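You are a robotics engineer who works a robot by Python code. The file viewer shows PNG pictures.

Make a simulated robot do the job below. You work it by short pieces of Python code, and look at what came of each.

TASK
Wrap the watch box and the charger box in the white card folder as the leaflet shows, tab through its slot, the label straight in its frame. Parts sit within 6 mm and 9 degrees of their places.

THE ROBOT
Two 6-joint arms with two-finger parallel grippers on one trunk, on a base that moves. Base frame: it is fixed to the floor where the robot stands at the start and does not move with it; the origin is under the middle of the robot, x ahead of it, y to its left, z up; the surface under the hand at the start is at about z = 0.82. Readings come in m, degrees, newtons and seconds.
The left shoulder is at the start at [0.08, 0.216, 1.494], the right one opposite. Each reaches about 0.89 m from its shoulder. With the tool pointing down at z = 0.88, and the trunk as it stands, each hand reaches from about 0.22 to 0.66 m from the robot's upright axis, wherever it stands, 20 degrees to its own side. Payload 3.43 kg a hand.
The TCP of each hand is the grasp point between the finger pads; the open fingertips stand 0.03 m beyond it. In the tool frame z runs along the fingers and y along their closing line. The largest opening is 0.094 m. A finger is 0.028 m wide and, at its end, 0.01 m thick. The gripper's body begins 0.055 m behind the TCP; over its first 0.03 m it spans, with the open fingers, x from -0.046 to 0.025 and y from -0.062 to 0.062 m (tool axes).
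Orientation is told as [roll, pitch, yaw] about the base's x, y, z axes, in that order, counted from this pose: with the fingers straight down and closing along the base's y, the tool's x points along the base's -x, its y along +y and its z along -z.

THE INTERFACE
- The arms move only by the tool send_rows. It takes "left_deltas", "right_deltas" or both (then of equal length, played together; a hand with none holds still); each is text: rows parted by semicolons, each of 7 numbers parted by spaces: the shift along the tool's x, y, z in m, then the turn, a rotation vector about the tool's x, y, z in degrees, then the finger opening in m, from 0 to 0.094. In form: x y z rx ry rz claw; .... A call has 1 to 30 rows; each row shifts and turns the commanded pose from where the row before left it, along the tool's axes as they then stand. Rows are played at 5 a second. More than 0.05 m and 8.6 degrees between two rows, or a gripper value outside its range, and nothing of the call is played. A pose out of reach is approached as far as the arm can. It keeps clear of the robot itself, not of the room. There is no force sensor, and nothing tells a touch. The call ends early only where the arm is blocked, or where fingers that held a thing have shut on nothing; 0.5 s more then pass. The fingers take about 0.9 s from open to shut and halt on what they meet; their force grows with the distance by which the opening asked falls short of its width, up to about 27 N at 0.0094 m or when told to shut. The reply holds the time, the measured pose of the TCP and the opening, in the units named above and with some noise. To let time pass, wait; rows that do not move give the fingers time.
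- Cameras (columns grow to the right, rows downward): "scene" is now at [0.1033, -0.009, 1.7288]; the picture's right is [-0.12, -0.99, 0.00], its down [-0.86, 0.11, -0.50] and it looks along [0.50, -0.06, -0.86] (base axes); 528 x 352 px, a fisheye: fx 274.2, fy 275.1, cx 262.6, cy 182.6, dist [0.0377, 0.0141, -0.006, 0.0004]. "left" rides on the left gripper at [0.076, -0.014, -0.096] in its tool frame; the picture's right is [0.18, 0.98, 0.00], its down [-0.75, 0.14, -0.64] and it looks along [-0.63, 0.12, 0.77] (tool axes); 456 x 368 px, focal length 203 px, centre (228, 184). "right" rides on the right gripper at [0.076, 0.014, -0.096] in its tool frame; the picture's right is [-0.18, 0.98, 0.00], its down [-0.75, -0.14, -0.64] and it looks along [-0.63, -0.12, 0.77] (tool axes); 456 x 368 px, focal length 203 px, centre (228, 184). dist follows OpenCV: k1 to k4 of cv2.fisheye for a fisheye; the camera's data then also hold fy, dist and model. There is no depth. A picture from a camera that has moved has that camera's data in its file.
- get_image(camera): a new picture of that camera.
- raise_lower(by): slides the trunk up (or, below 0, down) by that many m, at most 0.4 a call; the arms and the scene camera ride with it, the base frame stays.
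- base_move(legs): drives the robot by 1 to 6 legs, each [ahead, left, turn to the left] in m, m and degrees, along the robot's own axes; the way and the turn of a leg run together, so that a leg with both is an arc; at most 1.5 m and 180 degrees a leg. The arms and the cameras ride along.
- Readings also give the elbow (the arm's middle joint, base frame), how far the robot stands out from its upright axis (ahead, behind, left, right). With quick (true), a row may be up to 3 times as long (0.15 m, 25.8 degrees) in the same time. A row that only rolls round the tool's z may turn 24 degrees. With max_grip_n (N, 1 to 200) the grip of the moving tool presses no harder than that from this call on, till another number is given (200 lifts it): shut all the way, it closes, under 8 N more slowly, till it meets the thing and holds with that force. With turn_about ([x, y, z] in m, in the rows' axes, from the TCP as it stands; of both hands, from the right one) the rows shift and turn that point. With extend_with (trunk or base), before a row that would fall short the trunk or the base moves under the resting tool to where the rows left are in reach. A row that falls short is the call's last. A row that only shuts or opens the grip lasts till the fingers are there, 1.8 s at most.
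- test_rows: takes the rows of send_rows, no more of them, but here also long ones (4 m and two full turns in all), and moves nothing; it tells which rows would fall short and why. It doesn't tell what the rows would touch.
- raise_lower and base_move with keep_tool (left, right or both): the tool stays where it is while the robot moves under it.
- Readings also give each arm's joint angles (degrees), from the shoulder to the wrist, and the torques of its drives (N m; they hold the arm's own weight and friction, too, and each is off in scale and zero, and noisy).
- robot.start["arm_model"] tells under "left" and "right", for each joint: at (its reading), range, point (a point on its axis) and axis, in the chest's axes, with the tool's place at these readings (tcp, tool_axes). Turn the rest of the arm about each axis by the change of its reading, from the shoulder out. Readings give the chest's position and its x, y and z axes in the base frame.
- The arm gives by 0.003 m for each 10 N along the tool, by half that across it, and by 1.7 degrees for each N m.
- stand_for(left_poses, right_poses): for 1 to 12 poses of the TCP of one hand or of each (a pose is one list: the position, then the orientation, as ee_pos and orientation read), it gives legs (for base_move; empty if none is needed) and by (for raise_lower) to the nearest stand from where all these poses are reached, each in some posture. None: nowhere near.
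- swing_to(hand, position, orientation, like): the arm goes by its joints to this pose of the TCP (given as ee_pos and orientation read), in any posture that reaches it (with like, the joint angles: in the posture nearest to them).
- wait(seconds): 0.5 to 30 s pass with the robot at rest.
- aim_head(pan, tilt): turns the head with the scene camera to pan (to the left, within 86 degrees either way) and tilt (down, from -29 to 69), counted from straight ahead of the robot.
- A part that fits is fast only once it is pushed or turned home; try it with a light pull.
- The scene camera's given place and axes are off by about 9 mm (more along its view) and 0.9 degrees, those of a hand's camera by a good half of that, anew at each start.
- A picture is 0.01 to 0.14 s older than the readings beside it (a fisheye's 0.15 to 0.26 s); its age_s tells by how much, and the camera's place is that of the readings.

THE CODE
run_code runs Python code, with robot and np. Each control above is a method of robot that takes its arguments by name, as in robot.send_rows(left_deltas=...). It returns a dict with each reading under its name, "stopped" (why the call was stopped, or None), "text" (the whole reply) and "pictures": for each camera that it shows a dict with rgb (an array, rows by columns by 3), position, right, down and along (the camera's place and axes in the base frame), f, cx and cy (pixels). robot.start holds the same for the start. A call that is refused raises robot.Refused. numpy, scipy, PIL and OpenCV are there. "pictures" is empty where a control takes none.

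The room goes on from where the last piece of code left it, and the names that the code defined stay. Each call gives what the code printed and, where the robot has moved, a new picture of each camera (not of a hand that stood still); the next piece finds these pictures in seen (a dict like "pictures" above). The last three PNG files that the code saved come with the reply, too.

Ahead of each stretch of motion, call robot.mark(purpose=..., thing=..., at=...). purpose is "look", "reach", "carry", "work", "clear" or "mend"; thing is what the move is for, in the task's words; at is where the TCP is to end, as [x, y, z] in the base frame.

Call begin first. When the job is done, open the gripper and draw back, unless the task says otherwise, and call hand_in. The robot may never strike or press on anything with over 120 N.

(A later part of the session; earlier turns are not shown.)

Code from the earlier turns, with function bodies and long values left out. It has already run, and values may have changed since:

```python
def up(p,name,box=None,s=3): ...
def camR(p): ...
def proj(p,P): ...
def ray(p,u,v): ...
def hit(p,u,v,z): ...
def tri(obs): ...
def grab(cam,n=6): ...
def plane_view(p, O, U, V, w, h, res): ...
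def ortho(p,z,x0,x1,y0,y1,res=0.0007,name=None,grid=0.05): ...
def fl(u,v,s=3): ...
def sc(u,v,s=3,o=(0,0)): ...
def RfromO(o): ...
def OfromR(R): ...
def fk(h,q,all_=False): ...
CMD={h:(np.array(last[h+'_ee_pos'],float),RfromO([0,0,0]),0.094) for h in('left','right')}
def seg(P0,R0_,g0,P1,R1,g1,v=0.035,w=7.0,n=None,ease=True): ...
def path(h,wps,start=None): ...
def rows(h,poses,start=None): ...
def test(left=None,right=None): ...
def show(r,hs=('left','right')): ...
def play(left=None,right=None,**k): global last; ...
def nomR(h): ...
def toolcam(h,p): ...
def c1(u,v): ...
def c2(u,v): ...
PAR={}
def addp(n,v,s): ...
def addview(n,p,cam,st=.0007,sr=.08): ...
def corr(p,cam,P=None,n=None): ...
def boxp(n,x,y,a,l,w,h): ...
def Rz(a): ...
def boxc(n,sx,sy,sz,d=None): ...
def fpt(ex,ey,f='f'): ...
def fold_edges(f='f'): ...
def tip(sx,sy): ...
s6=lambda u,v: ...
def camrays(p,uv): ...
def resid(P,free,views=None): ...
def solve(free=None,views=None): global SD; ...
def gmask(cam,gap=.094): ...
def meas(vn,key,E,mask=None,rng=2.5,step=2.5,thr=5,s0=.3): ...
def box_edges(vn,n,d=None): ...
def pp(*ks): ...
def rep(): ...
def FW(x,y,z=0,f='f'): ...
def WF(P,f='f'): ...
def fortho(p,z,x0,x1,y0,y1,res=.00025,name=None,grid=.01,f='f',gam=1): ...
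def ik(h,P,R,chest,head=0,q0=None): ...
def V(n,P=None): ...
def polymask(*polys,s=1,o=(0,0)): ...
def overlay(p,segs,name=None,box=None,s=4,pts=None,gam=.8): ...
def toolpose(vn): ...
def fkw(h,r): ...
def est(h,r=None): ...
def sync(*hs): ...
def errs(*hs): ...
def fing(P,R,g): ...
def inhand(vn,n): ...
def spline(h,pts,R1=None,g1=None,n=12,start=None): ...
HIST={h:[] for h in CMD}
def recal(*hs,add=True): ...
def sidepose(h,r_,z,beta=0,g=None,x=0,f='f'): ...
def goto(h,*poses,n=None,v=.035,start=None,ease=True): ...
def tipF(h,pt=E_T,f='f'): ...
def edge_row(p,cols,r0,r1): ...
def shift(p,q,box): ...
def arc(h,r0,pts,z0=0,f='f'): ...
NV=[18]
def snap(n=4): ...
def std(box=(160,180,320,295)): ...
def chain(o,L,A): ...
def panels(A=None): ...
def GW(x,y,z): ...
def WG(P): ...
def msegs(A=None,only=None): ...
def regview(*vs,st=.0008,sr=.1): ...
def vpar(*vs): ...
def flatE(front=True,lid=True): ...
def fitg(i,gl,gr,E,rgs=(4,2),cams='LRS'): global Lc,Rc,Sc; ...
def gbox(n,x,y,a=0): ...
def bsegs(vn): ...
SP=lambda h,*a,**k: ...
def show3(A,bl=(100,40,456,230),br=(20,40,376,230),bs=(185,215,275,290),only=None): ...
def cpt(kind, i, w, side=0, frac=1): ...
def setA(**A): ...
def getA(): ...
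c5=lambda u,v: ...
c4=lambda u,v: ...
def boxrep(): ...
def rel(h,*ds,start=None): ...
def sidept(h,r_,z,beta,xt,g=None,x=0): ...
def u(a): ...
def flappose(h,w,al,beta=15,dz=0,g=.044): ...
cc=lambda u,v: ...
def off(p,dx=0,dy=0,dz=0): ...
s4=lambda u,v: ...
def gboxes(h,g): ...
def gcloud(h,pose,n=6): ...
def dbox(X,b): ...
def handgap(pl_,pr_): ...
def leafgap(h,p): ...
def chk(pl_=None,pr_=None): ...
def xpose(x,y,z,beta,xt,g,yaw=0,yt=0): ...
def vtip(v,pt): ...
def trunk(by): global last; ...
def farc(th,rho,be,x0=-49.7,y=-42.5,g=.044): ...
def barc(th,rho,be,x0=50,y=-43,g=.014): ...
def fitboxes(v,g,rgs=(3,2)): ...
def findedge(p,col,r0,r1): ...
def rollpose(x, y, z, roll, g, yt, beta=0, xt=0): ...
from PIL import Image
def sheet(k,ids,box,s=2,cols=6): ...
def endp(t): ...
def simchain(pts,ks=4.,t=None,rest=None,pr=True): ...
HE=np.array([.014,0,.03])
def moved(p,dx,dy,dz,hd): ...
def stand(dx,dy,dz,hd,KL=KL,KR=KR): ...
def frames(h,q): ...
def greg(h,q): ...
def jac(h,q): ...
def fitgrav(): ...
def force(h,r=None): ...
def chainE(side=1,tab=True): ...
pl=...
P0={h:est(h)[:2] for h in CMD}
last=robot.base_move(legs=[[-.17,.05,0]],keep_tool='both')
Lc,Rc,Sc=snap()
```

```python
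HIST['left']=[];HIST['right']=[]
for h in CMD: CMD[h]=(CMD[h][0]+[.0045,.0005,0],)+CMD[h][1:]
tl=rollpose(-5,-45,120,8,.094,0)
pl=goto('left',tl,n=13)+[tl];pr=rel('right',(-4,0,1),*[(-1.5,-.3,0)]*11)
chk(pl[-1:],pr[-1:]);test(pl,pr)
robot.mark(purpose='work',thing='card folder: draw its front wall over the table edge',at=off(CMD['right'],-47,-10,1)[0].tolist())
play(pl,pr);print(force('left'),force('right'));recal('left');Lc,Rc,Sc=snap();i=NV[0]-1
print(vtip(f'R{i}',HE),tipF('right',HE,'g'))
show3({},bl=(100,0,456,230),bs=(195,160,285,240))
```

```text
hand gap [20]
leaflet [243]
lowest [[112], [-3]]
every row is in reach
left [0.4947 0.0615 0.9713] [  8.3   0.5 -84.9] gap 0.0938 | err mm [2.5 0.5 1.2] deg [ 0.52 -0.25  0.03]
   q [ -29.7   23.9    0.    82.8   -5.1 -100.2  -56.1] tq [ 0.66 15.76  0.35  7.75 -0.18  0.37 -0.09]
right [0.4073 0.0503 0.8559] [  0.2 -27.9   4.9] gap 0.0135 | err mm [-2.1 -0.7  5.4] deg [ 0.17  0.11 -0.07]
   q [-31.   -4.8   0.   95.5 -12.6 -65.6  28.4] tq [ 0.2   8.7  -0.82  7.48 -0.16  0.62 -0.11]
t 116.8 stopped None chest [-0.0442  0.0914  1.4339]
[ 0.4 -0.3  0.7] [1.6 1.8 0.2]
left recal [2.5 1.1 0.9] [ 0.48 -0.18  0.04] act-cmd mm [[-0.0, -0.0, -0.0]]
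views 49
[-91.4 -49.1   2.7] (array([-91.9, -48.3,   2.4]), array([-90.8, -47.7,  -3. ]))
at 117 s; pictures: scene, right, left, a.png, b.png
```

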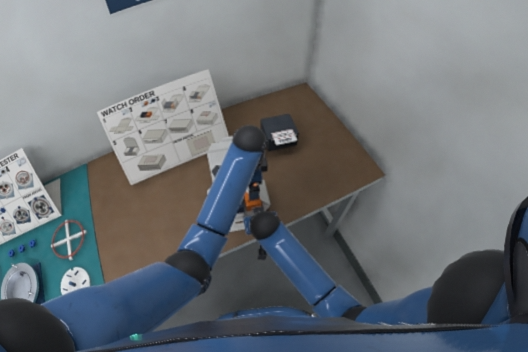

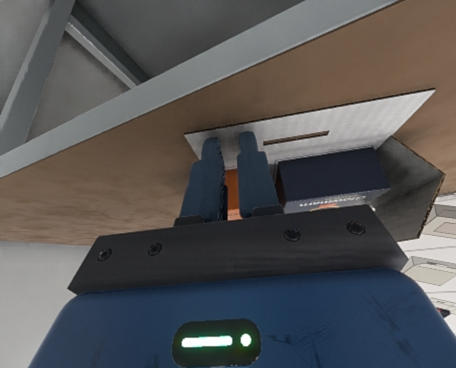

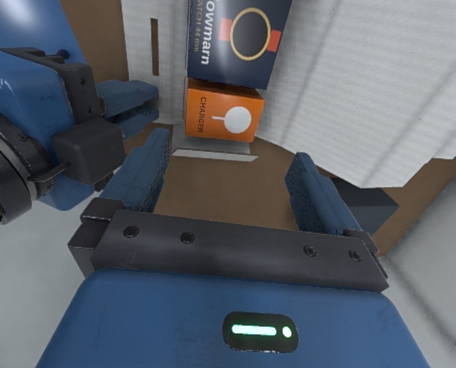

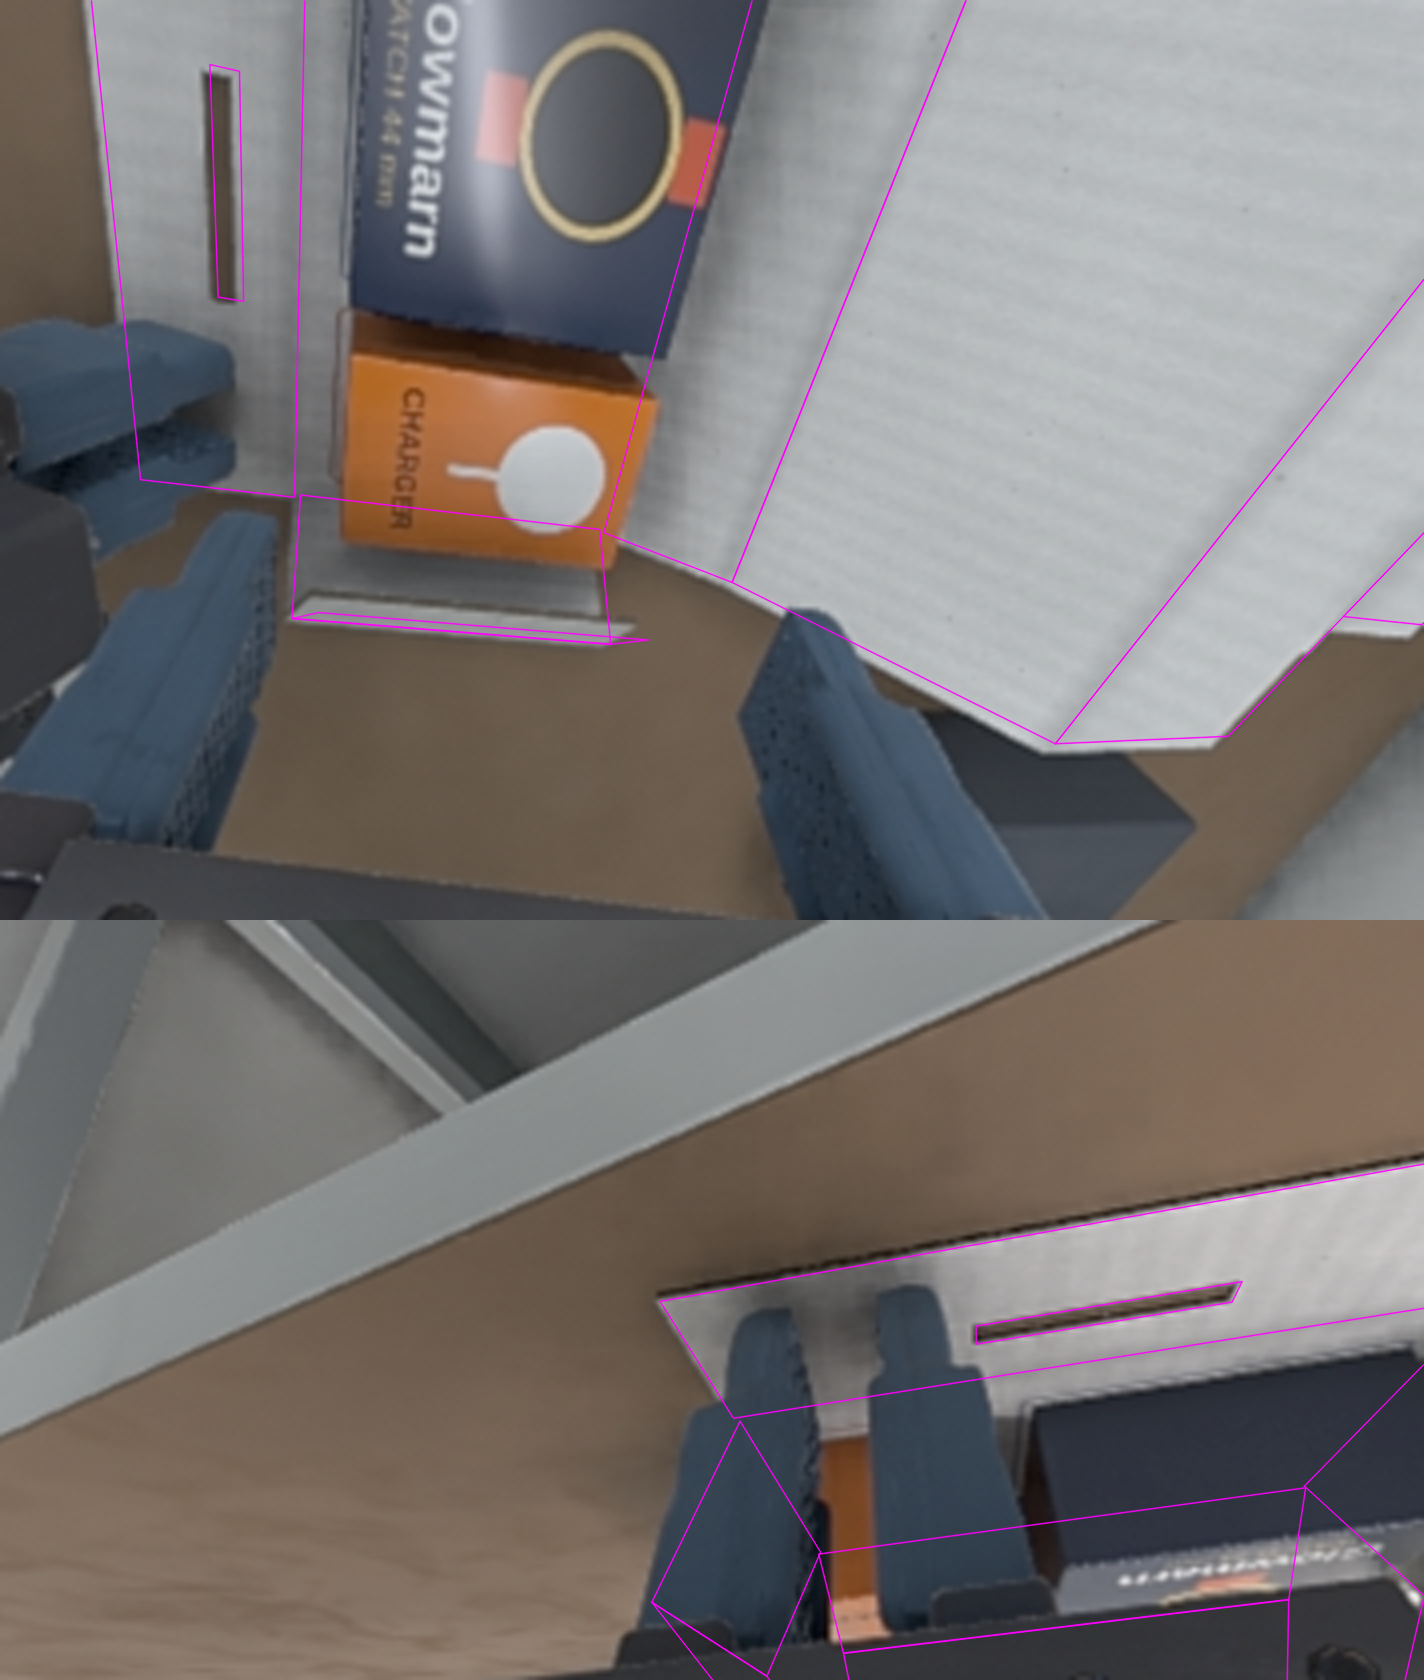

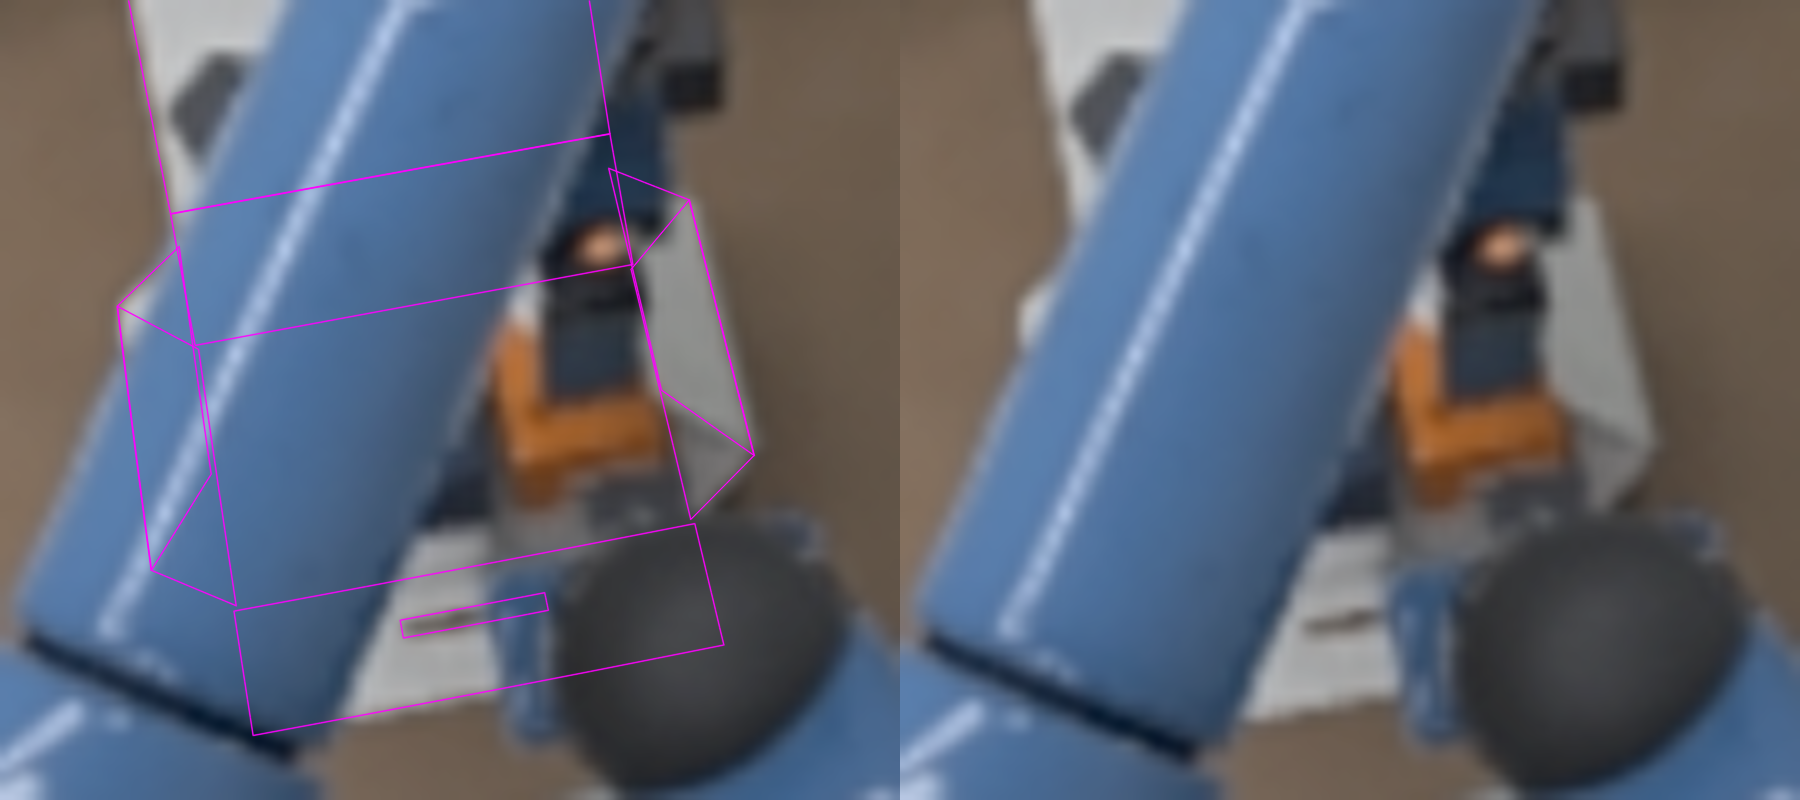

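```python
recal('right')
def frontE(side=1):
    E=[(cpt('f',0,78.5,side),cpt('f',0,-78.5,side))]+[(cpt('f',0,s*78.5,side,.05),cpt('f',0,s*78.5,side)) for s in(1,-1)]
    return E
def slotE(side=1): return [(cpt('f',0,24,side,f/45),cpt('f',0,-24,side,f/45)) for f in(14.3,20.8)]
regview('L49','R49')
for rg in(4,2):
    meas('L49','g',[(cpt('f',0,50,1),cpt('f',0,-25,1))]+slotE()+chainE()[3:6],gmask('left',.094),min(rg,2.5))
    meas('R49','g',frontE(),gmask('right',.014),rg)
    solve(['gx','gy','ga','A_bw','A_lid']+vpar('L49','R49'),['L49','R49'])
print(WF(GW(0,0,0))*1000,np.degrees(PAR['ga']),getA())
gbox('U',3,30.5);gbox('K',5,-45);fitboxes('L49',.094);Lc,Rc=V('L49'),V('R49')
print(vtip('R49',HE),tipF('right',HE,'g'),vtip('L49',np.array([0,0,.03])),tipF('left',np.array([0,0,.03]),'g'))
overlay(Lc,msegs({},['fw','slot','bw','lid'])+bsegs('L49'),'a.png',(110,0,330,170),6)
overlay(Rc,msegs({},['fw','slot']),'b.png',(0,0,456,230),4)
```

```text
right recal [-1.  -0.8  5.4] [ 0.24  0.1  -0.03] act-cmd mm [[-0.0, -0.0, -0.0]]
cost 7.1 n 209
cost 5.9 n 216
[ 0.4872 11.3293  0.    ] 4.938277238767604 {'lw': 60.0, 'lf': 62.5, 'rw': 62.0, 'rf': 62.5, 'fw': 0.0, 'bw': 36.0, 'lid': 13.3, 'ff': 0.0, 'tab': 0.0}
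cost 49.9 n 387
cost 55.8 n 393
U [ 2.3 29.1 -0.4] 0.28
K [  4.6 -46.5  -0.4] 0.07
[-90.4 -48.5   3.5] (array([-90.6, -47.7,   2.4]), array([-90.6, -47.7,   2.4])) [ -0.4 -43.6 121.5] (array([ -1. , -43.1, 120.9]), array([ -1. , -43.1, 120.9]))
at 117 s; pictures: a.png, b.png
```

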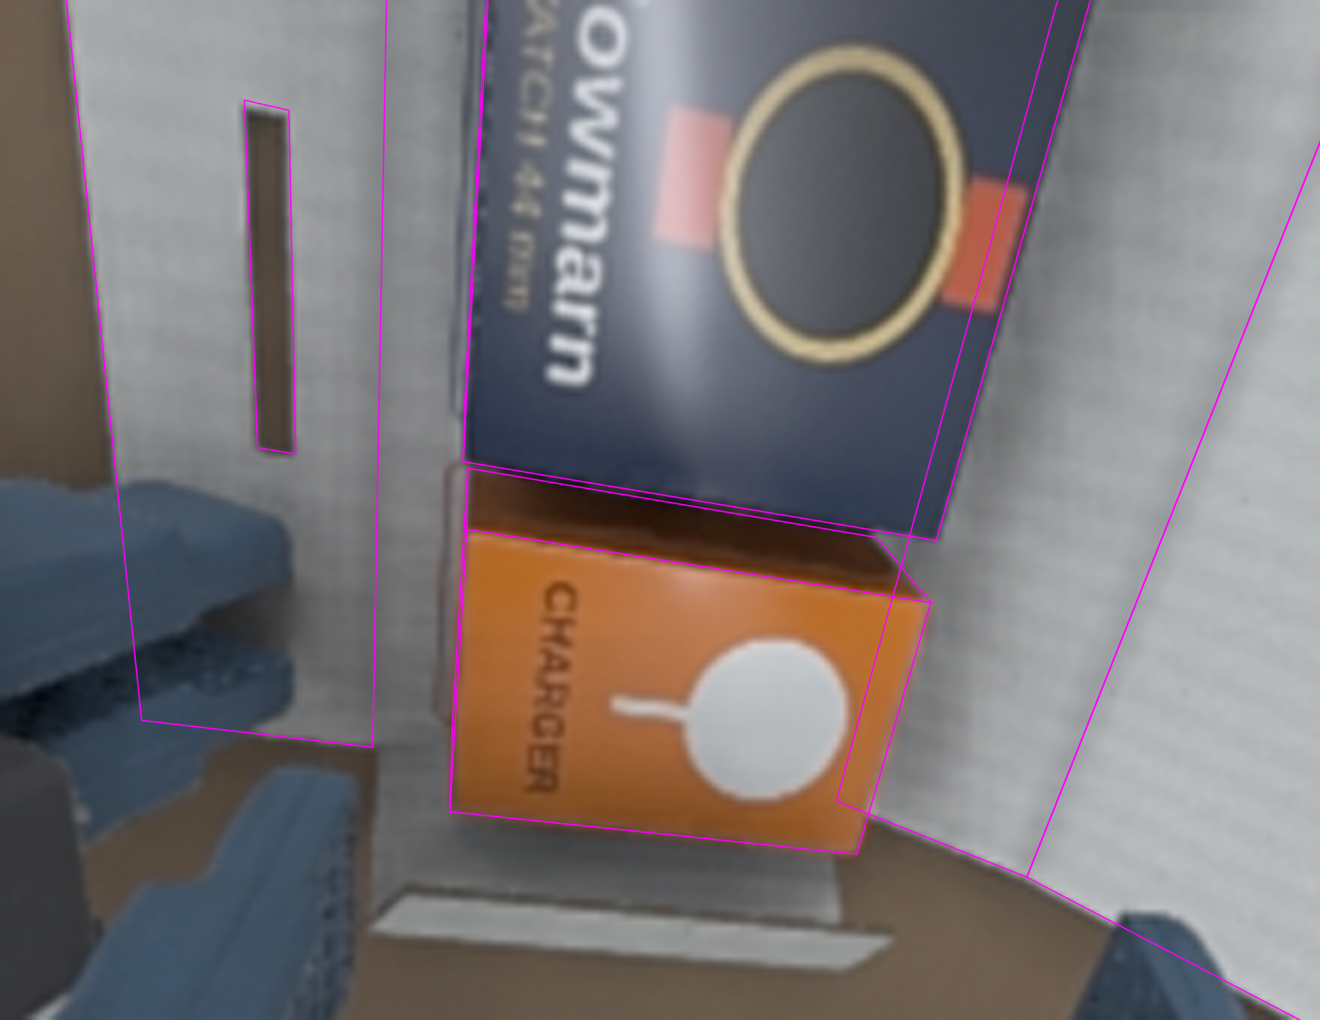

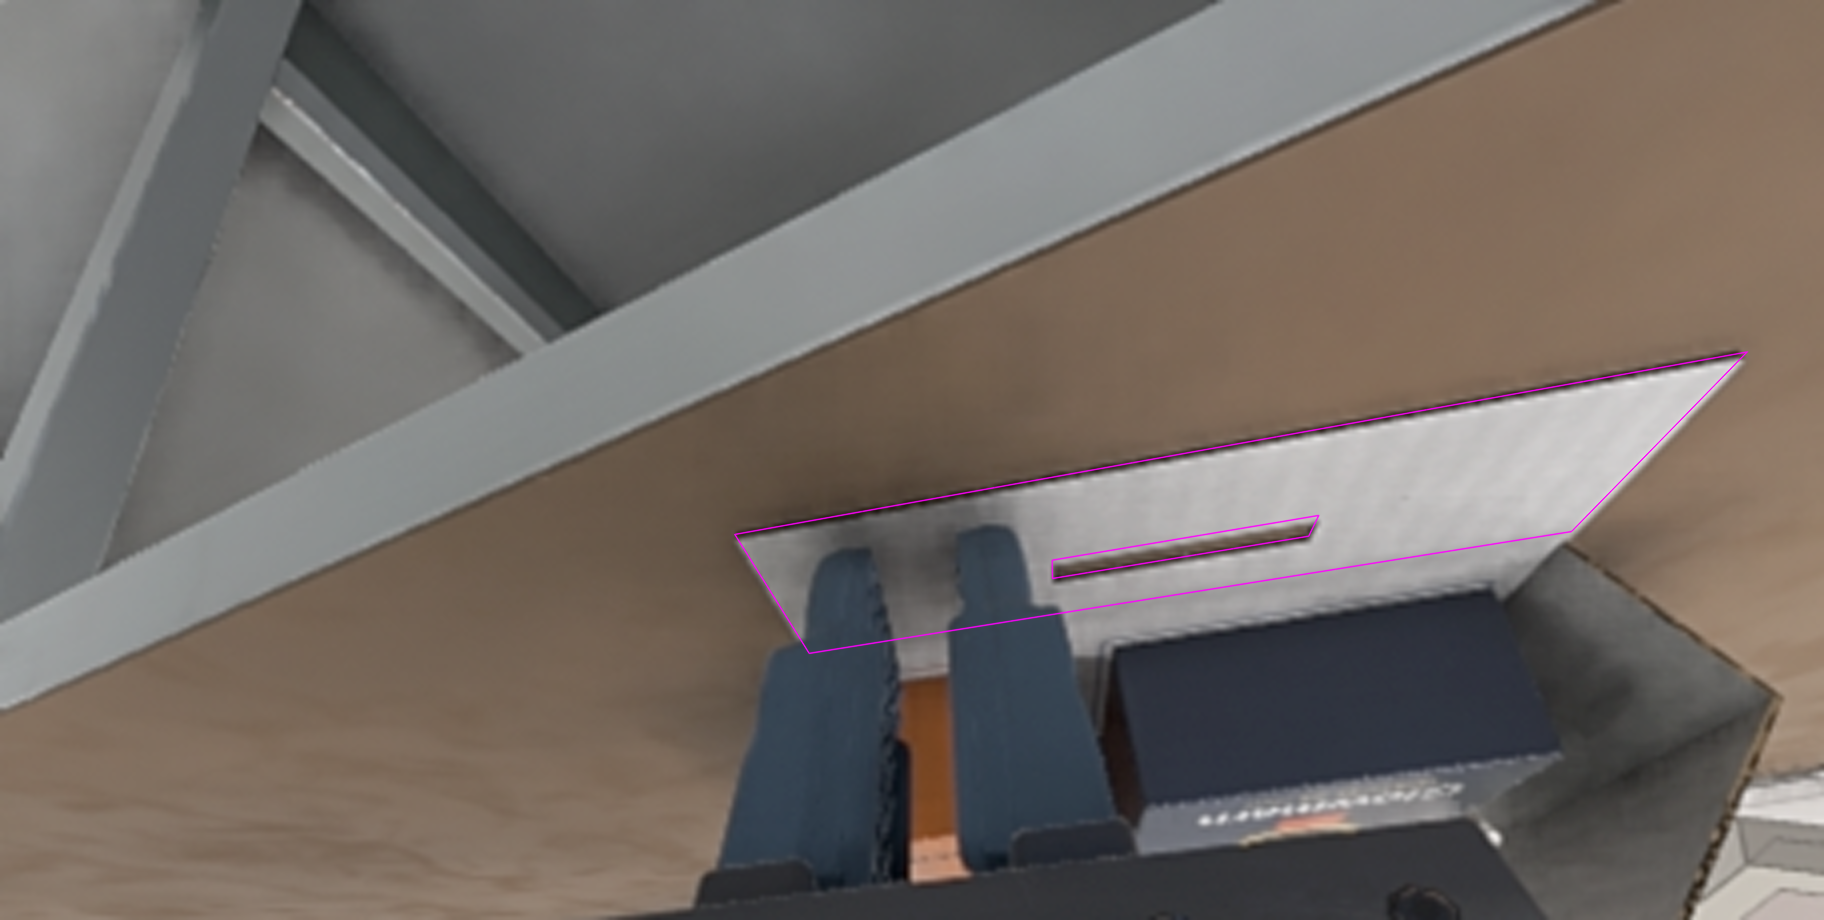

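```python
TE=np.array([hit(Rc,(a+.5)/4-.5,(b+.5)/4-.5,PAR['zt']) for a,b in((10,707),(800,358),(1595,2))]);print([WG(p).round(1) for p in TE])
def tedge(y):
    G=np.array([WG(p) for p in TE]);return np.polyval(np.polyfit(G[:,1],G[:,0],1),y)
print([tedge(y).round(1) for y in(-78,-55,-40,0)])
t1=xpose(-69,0,5,35,14,.014)
pr=spline('right',[off(t1,-12,-25,4)[0],t1[0]],t1[1],n=4)+[xpose(-68.5,0,-.5,35,14,.014),xpose(-69.5,0,-1.8,35,14,.014)]
pr+=rel('right',(-3,0,0),(-5,-.5,0),(-6,-.5,0),(-4,0,0),(0,0,0),start=pr[-1])
chk(None,pr);test(None,pr)
```

```text
[array([ -81.6, -246.4,    0. ]), array([-128.7,  -57. ,    0. ]), array([-150.3,   28. ,    0. ])]
[np.float64(-123.7), np.float64(-129.4), np.float64(-133.2), np.float64(-143.2)]
hand gap [21, 18, 14, 12, 14, 16, 18, 22, 28, 31, 31]
leaflet [241, 241, 241, 241, 241, 241, 241, 241, 241, 241, 241]
lowest [[113, 113, 113, 113, 113, 113, 113, 113, 113, 113, 113], [6, 9, 7, 5, 0, -2, -2, -2, -2, -2, -2]]
every row is in reach
at 117 s; pictures: scene
```

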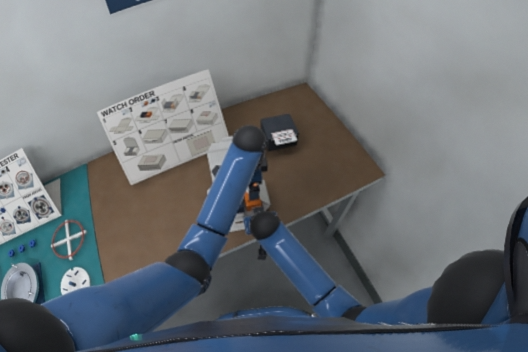

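```python
pr=spline('right',[off(t1,-12,-25,4)[0],t1[0]],t1[1],n=4)+[xpose(-68,0,0,35,14,.014),xpose(-69,0,-2.5,35,14,.014)]
pr+=rel('right',(-2,0,-.3),(-4,-.5,0),(-6,-1,0),(-8,-1.5,0),(-8,-1.5,0),(-8,-1.5,0),(-6,-1,0),(-3.5,0,0),(0,0,0),start=pr[-1])
pl=goto('left',rollpose(0,-44,122,0,.094,0),n=4);pl+=pl[-1:]*3;pl+=goto('left',rollpose(-38,-50,105,0,.094,0),n=7,start=pl[-1])
chk(pl,pr);test(pl,pr)
robot.mark(purpose='work',thing='card folder: draw its front wall over the table edge',at=pr[-1][0].tolist())
play(pl,pr);print(force('left'),force('right'));recal('left');Lc,Rc,Sc=snap();i=NV[0]-1
print(vtip(f'R{i}',HE),tipF('right',HE,'g'))
c=GW(-43,-7,0);PAR['gx'],PAR['gy']=c[:2]
overlay(Lc,msegs({},['fw','slot','bw','lid']),'a.png',(60,0,360,200),4)
overlay(Rc,msegs({},['fw','slot']),'b.png',(0,0,456,230),3)
```

```text
hand gap [21, 19, 16, 17, 19, 21, 23, 22, 21, 21, 20, 21, 21, 19, 19]
leaflet [240, 238, 237, 236, 236, 236, 236, 239, 242, 247, 251, 256, 259, 263, 263]
lowest [[115, 117, 120, 122, 122, 122, 122, 120, 118, 115, 112, 109, 107, 105, 105], [6, 9, 7, 5, 0, -2, -3, -3, -3, -3, -3, -3, -3, -3, -3]]
every row is in reach
left [0.4619 0.0534 0.9542] [  0.1  -0.1 -85.2] gap 0.0938 | err mm [-0.8  0.8 -1.2] deg [-0.09 -0.11 -0.14]
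   q [ -30.4   23.4    0.    81.     0.  -104.3  -54.4] tq [ 0.27 15.68  0.16  7.28 -0.07  0.17 -0.03]
right [0.3812 0.0905 0.8523] [  0.3 -35.6   4.8] gap 0.0135 | err mm [4.2 2.1 2.1] deg [ 0.29 -0.58  0.04]
   q [-42.2  -7.4   0.   94.8 -23.8 -59.8  44.1] tq [-1.26  2.04 -0.91  2.74  0.88 -0.8  -0.04]
t 120.1 stopped None chest [-0.044   0.0914  1.4339]
[ 0.3 -0.3  0.3] [-4.6  2.8 -8.2]
left recal [-0.1  0.4 -0.4] [-0.02 -0.06 -0.06] act-cmd mm [[0.1, -0.3, 0.4], [-0.1, 0.3, -0.4]]
views 50
[-110.3   -4.9   -0.4] (array([-110.1,   -5.1,   -0.7]), array([-114.5,   -7. ,   -2.8]))
at 120 s; pictures: scene, right, left, a.png, b.png
```

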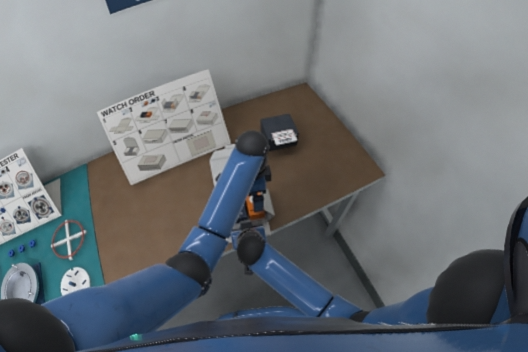

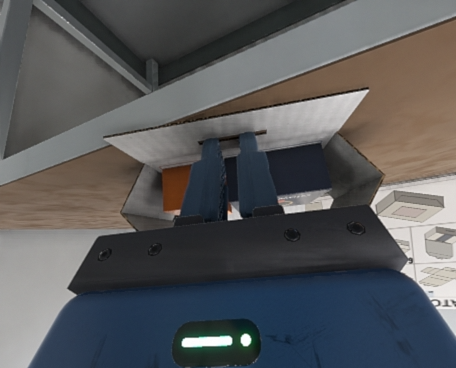

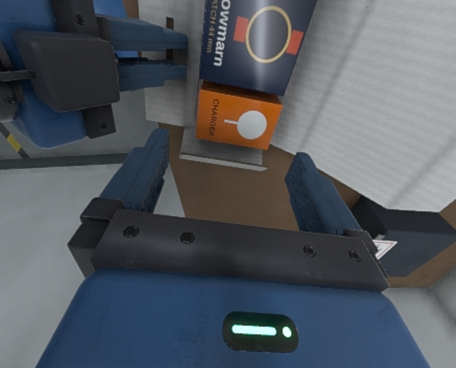

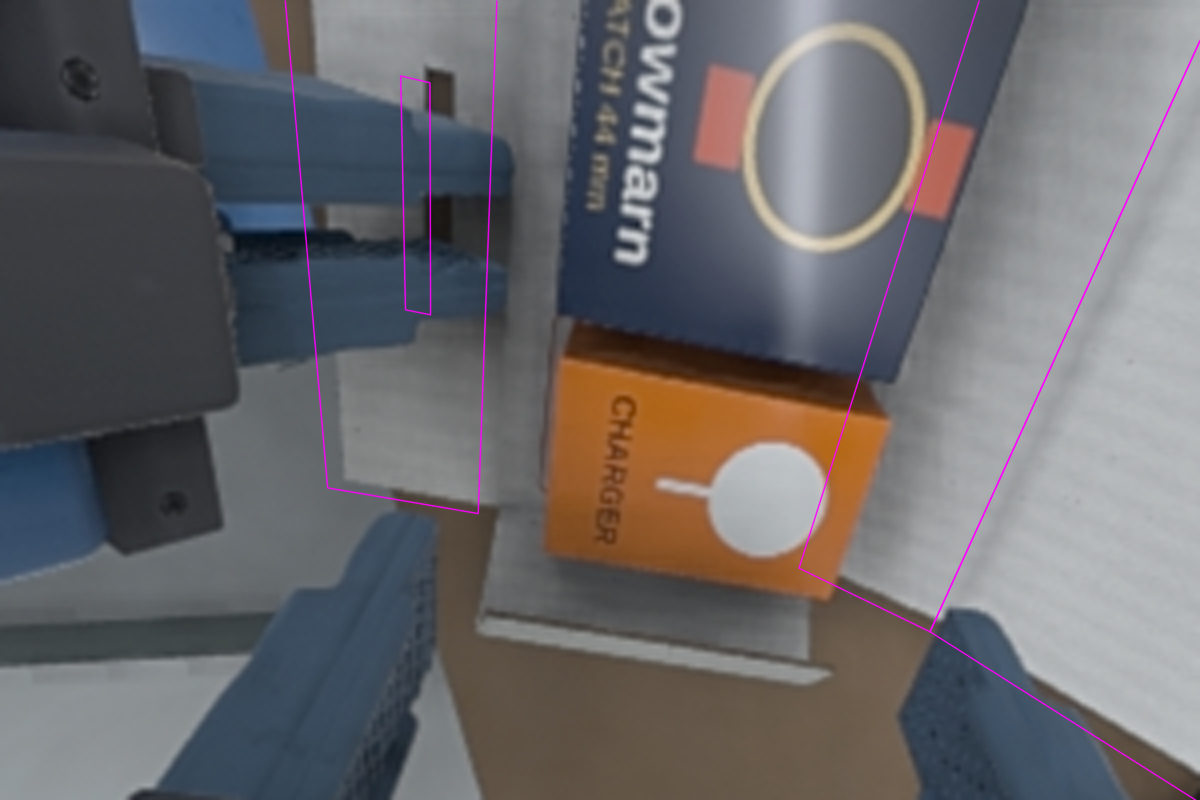

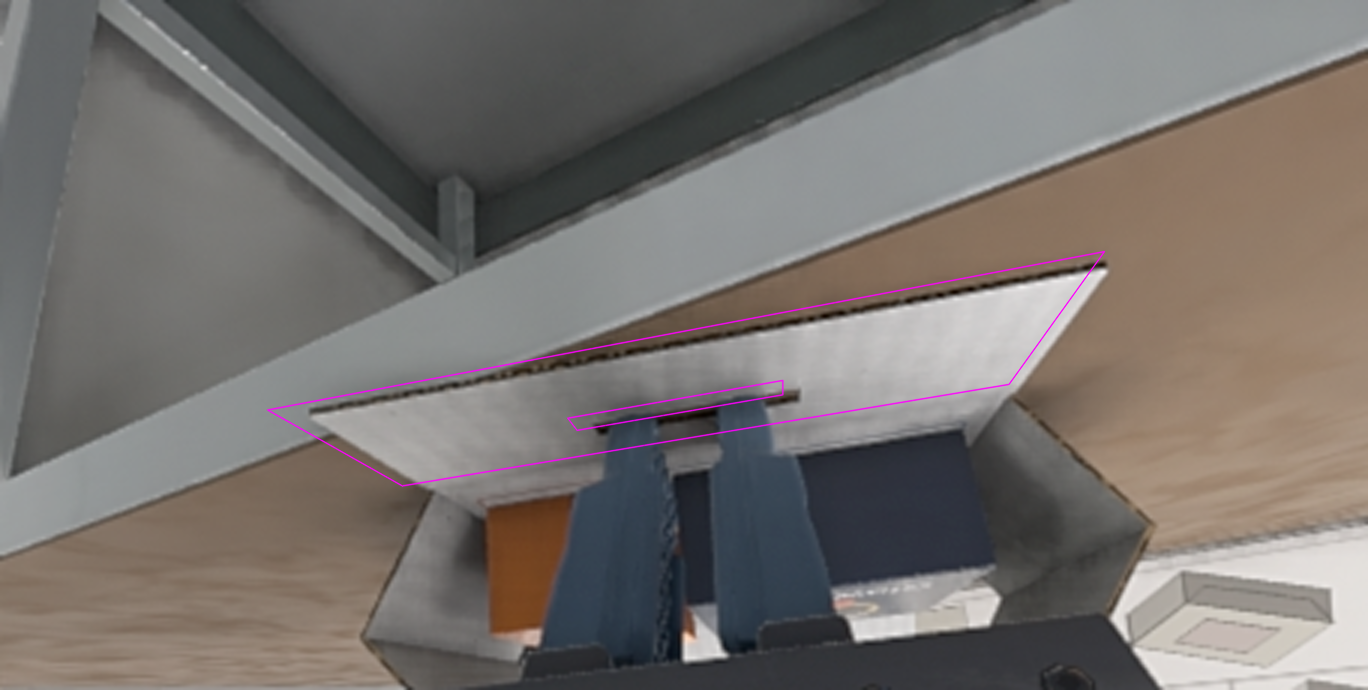

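```python
def gshift(dx,dy,da=0):
    c=GW(dx,dy,0);PAR['gx'],PAR['gy']=c[:2];PAR['ga']+=np.radians(da)
gshift(5.5,2.5)
regview('L50','R50')
for rg in(4,2):
    meas('L50','g',[(cpt('f',0,38,1),cpt('f',0,28,1)),(cpt('f',0,-45,1),cpt('f',0,-78,1)),frontE()[2]]+chainE()[3:6],gmask('left',.094),rg)
    meas('R50','g',frontE(),gmask('right',.014),rg)
    solve(['gx','gy','ga','A_bw','A_lid']+vpar('L50','R50'),['L50','R50'])
print(WF(GW(0,0,0))*1000,np.degrees(PAR['ga']),getA())
gbox('U',2.3,29);gbox('K',4.6,-46.5);fitboxes('L50',.094);Lc,Rc=V('L50'),V('R50')
CE=np.array([0,0,.03])
print(vtip('R50',HE),tipF('right',HE,'g'),vtip('L50',CE),tipF('left',CE,'g'))
print([tedge(y).round(1) for y in(-78,-55,-40,0)])
overlay(Lc,msegs(dict(rf=69),['fw','slot','bw','lid','rf'])+bsegs('L50')+[(TE[0],TE[2])],'a.png',(110,0,330,200),5)
overlay(Rc,msegs({},['fw','slot'])+[(TE[0],TE[2])],'b.png',(0,0,456,230),3)
```

```text
cost 6.2 n 163
cost 6.5 n 172
[-36.8806   7.9025   0.    ] 4.6408593075834235 {'lw': 60.0, 'lf': 62.5, 'rw': 62.0, 'rf': 62.5, 'fw': 0.0, 'bw': 35.1, 'lid': 10.7, 'ff': 0.0, 'tab': 0.0}
cost 43.0 n 305
cost 41.8 n 305
U [ 3.5 28.3 -0.4] 0.31
K [  6.2 -46.   -0.4] 0.43
[-72.7  -1.8   1.1] (array([-72.7,  -1.8,  -0.7]), array([-77.1,  -3.8,  -2.8])) [ -0.1 -46.6 105.4] (array([ -0.5, -45.7, 104.2]), array([ -0.4, -46. , 104.6]))
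[np.float64(-85.1), np.float64(-91.0), np.float64(-94.9), np.float64(-105.1)]
at 120 s; pictures: a.png, b.png
```

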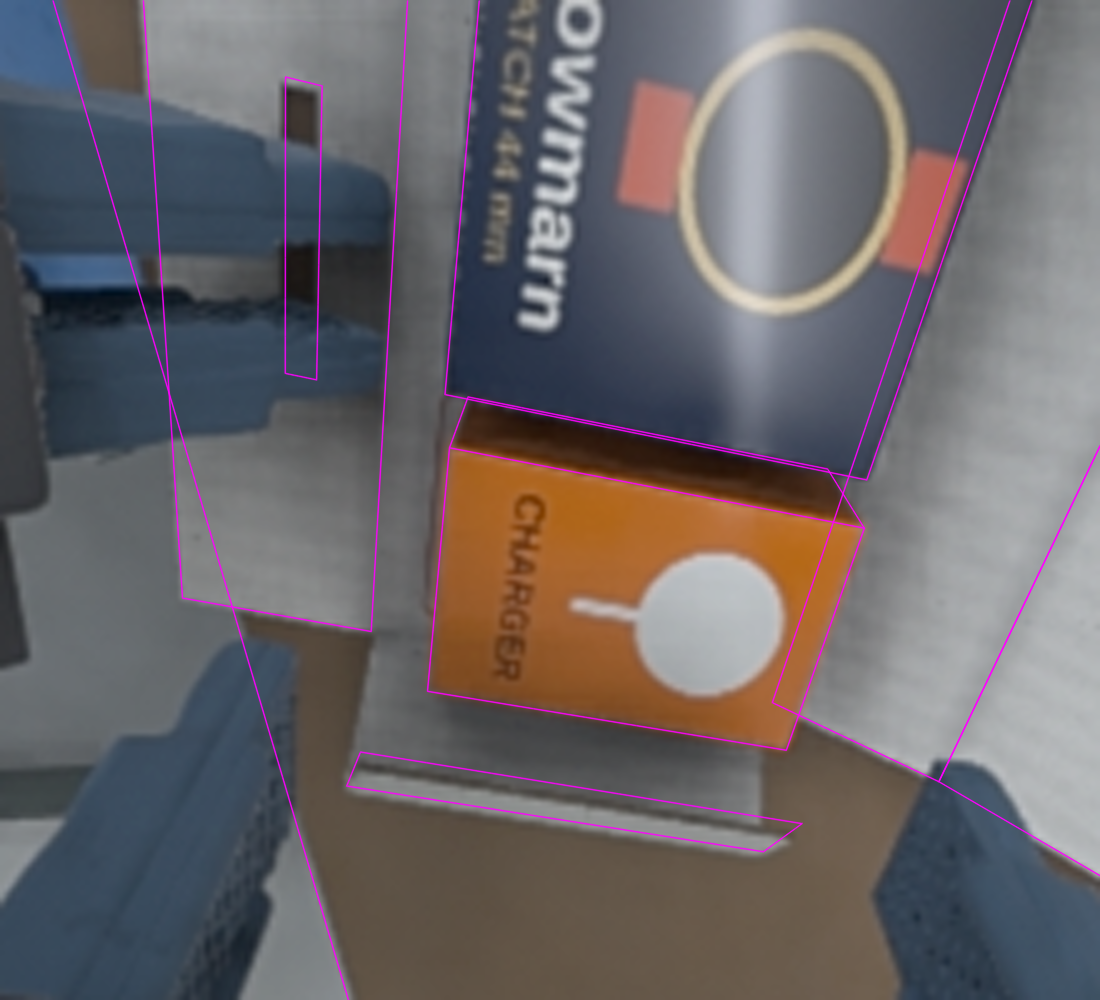

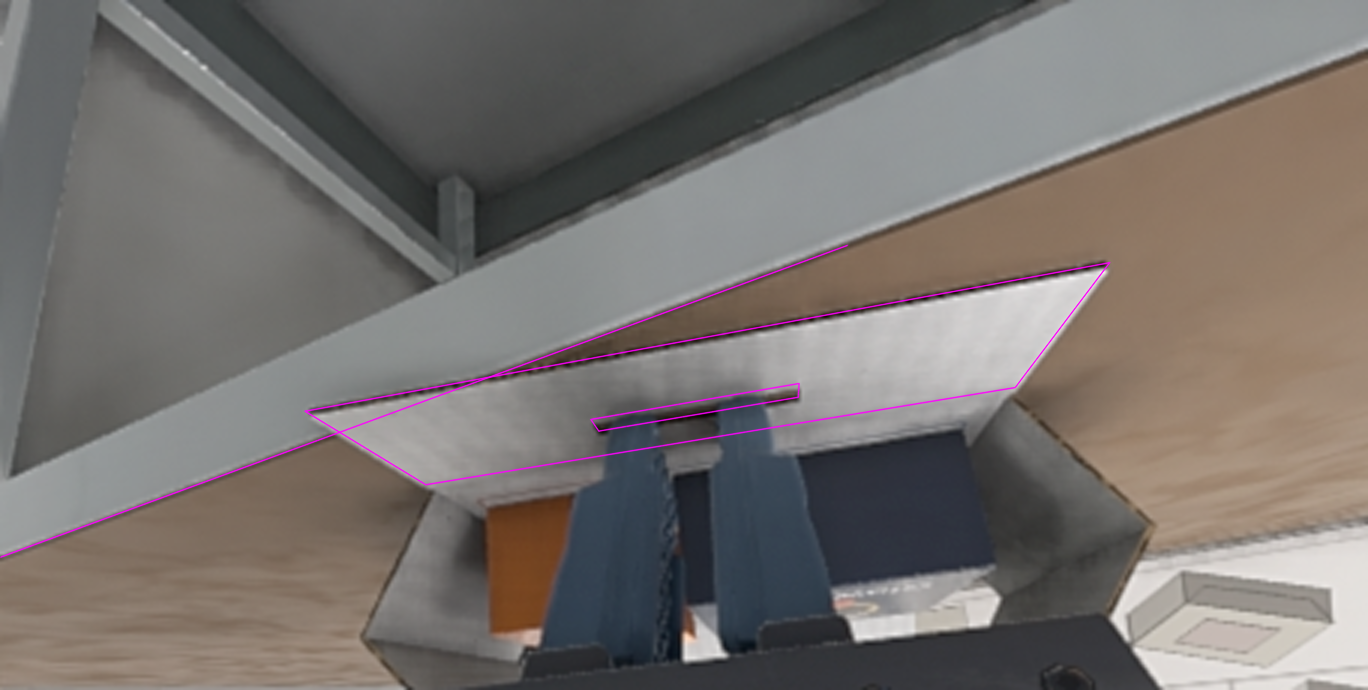

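```python
t=rollpose(6,-44,22,0,.094,0)
pl=goto('left',off(t,0,0,45),n=3)+rel('left',(0,0,-20),(0,0,-16),(0,0,-9),(0,0,0),(0,0,0,.074),start=off(t,0,0,45))
chk(pl);test(pl)
robot.mark(purpose='mend',thing='charger box: grip it to centre it in its frame and hold the folder down',at=t[0].tolist())
play(pl);print(force('left'),force('right'));Lc,Rc,Sc=snap();i=NV[0]-1
print(vtip(f'L{i}',CE),tipF('left',CE,'g'))
overlay(Lc,msegs({},['fw','slot','bw','lid'])+bsegs(f'L{i}'),'a.png',(60,0,400,220),4)
overlay(Rc,msegs({},['fw','slot'])+bsegs(f'R{i}'),'b.png',(90,80,400,230),4)
```

```text
hand gap [21, 19, 20, 20, 16, 12, 12, 18]
leaflet [256, 249, 244, 240, 237, 235, 235, 245]
lowest [[93, 78, 67, 47, 31, 22, 22, 22], [-3, -3, -3, -3, -3, -3, -3, -3]]
every row is in reach
left [0.469  0.0555 0.8714] [  0.   -0.1 -85.2] gap 0.0785 | err mm [ 0.1 -0.  -1. ] deg [-0.1  -0.01  0.16]
   q [-29.9  24.3   0.   64.6   0.1 -88.8 -55. ] tq [ 0.35 16.34  0.17  6.93 -0.11  0.08 -0.05]
t 122.8 stopped None chest [-0.044   0.0914  1.4339]
[0.2 0.1 0.6] [-4.8  3.2 -7.3]
views 51
[  7.6 -45.6  21.7] (array([  6.5, -44.7,  21. ]), array([  6., -44.,  22.]))
at 123 s; pictures: scene, left, a.png, b.png
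```

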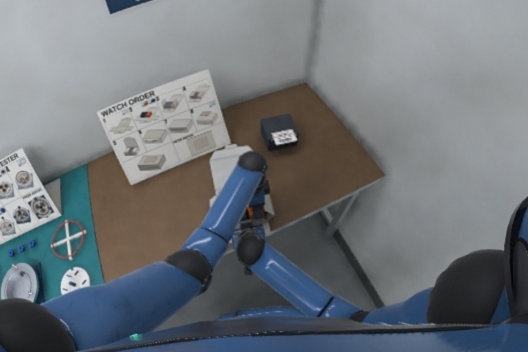

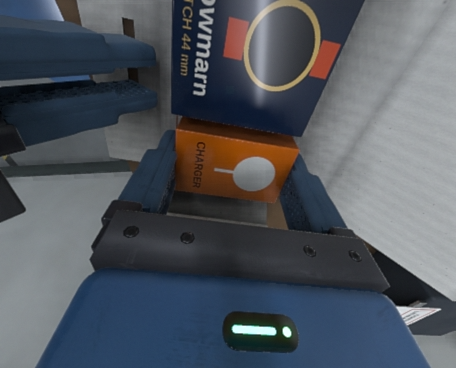

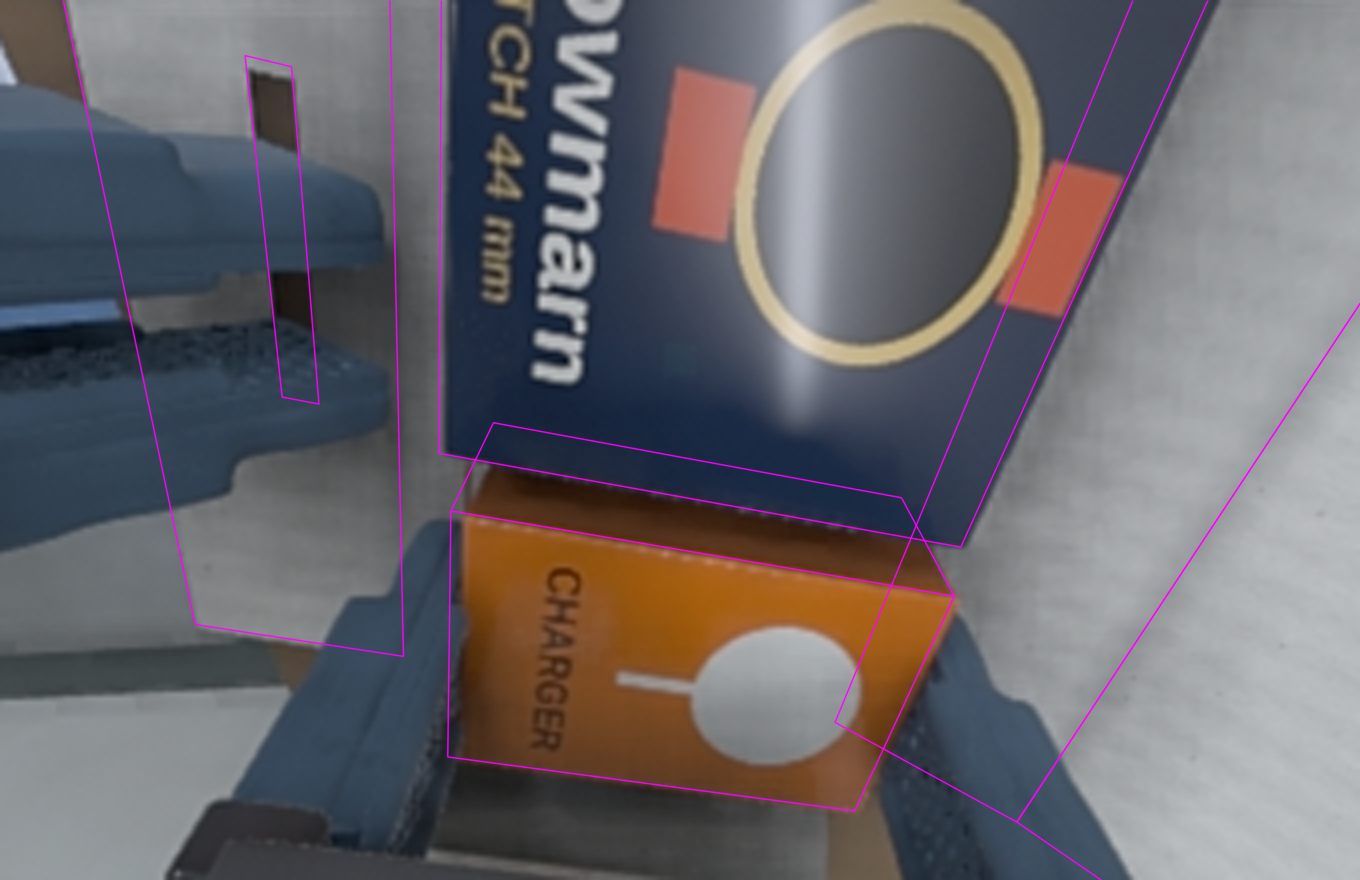

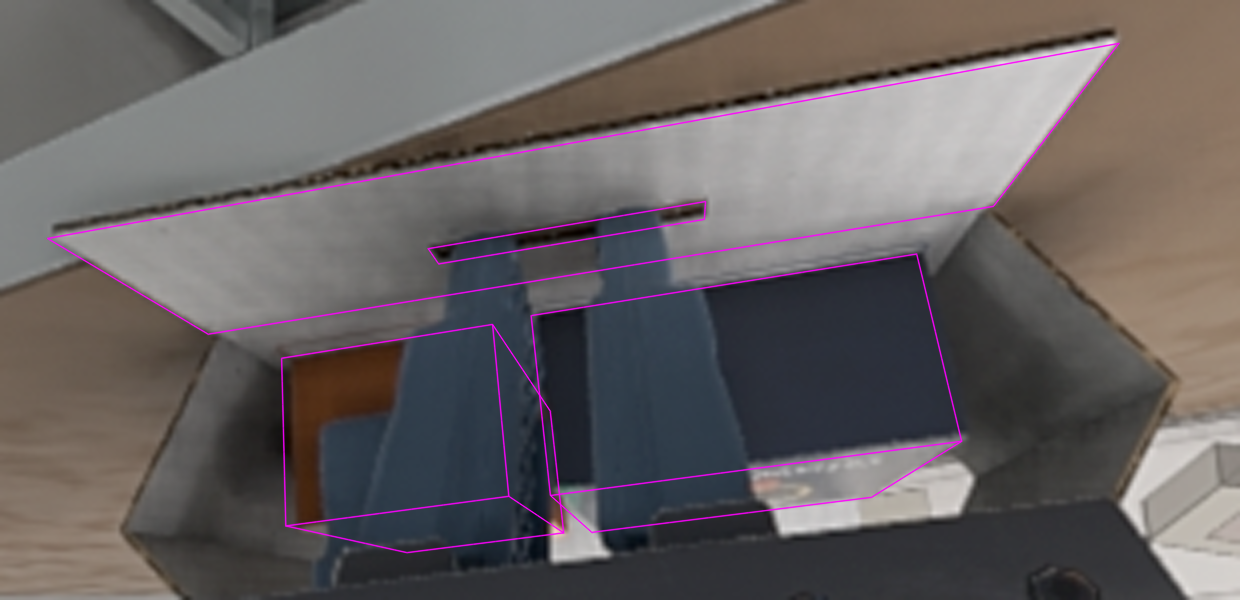

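```python
regview('L51','R51')
def LE_(): return [(cpt('f',0,24,1),cpt('f',0,12,1)),(cpt('f',0,-50,1),cpt('f',0,-78,1)),(cpt('f',0,-78.5,1,.45),cpt('f',0,-78.5,1))]+[(cpt('f',0,23,1,f/45),cpt('f',0,14,1,f/45)) for f in(14.3,20.8)]
for rg in(3,2):
    meas('L51','g',LE_(),gmask('left',.079),rg);meas('R51','g',frontE(),gmask('right',.014),rg)
    solve(vpar('L51','R51'),['L51','R51'])
fitboxes('L51',.079);print(vtip('L51',CE))
a=fortho(V('R51'),.0016,-.1,-.02,-.085,.085,.00016,None,.01,'g',.7);b=fortho(V('L49'),.0016,-.062,.018,-.085,.085,.00016,None,.01,'g',.7)
Image.fromarray(np.vstack([np.array(a),np.array(b)])).save('a.png')
```

```text
cost 11.7 n 130
cost 11.4 n 143
cost 69.4 n 263
cost 48.8 n 261
U [ 3.9 28.2 -0.4] 0.08
K [  7.6 -46.4  -0.4] -0.47
[  7.1 -45.   22.4]
at 123 s; pictures: a.png
```

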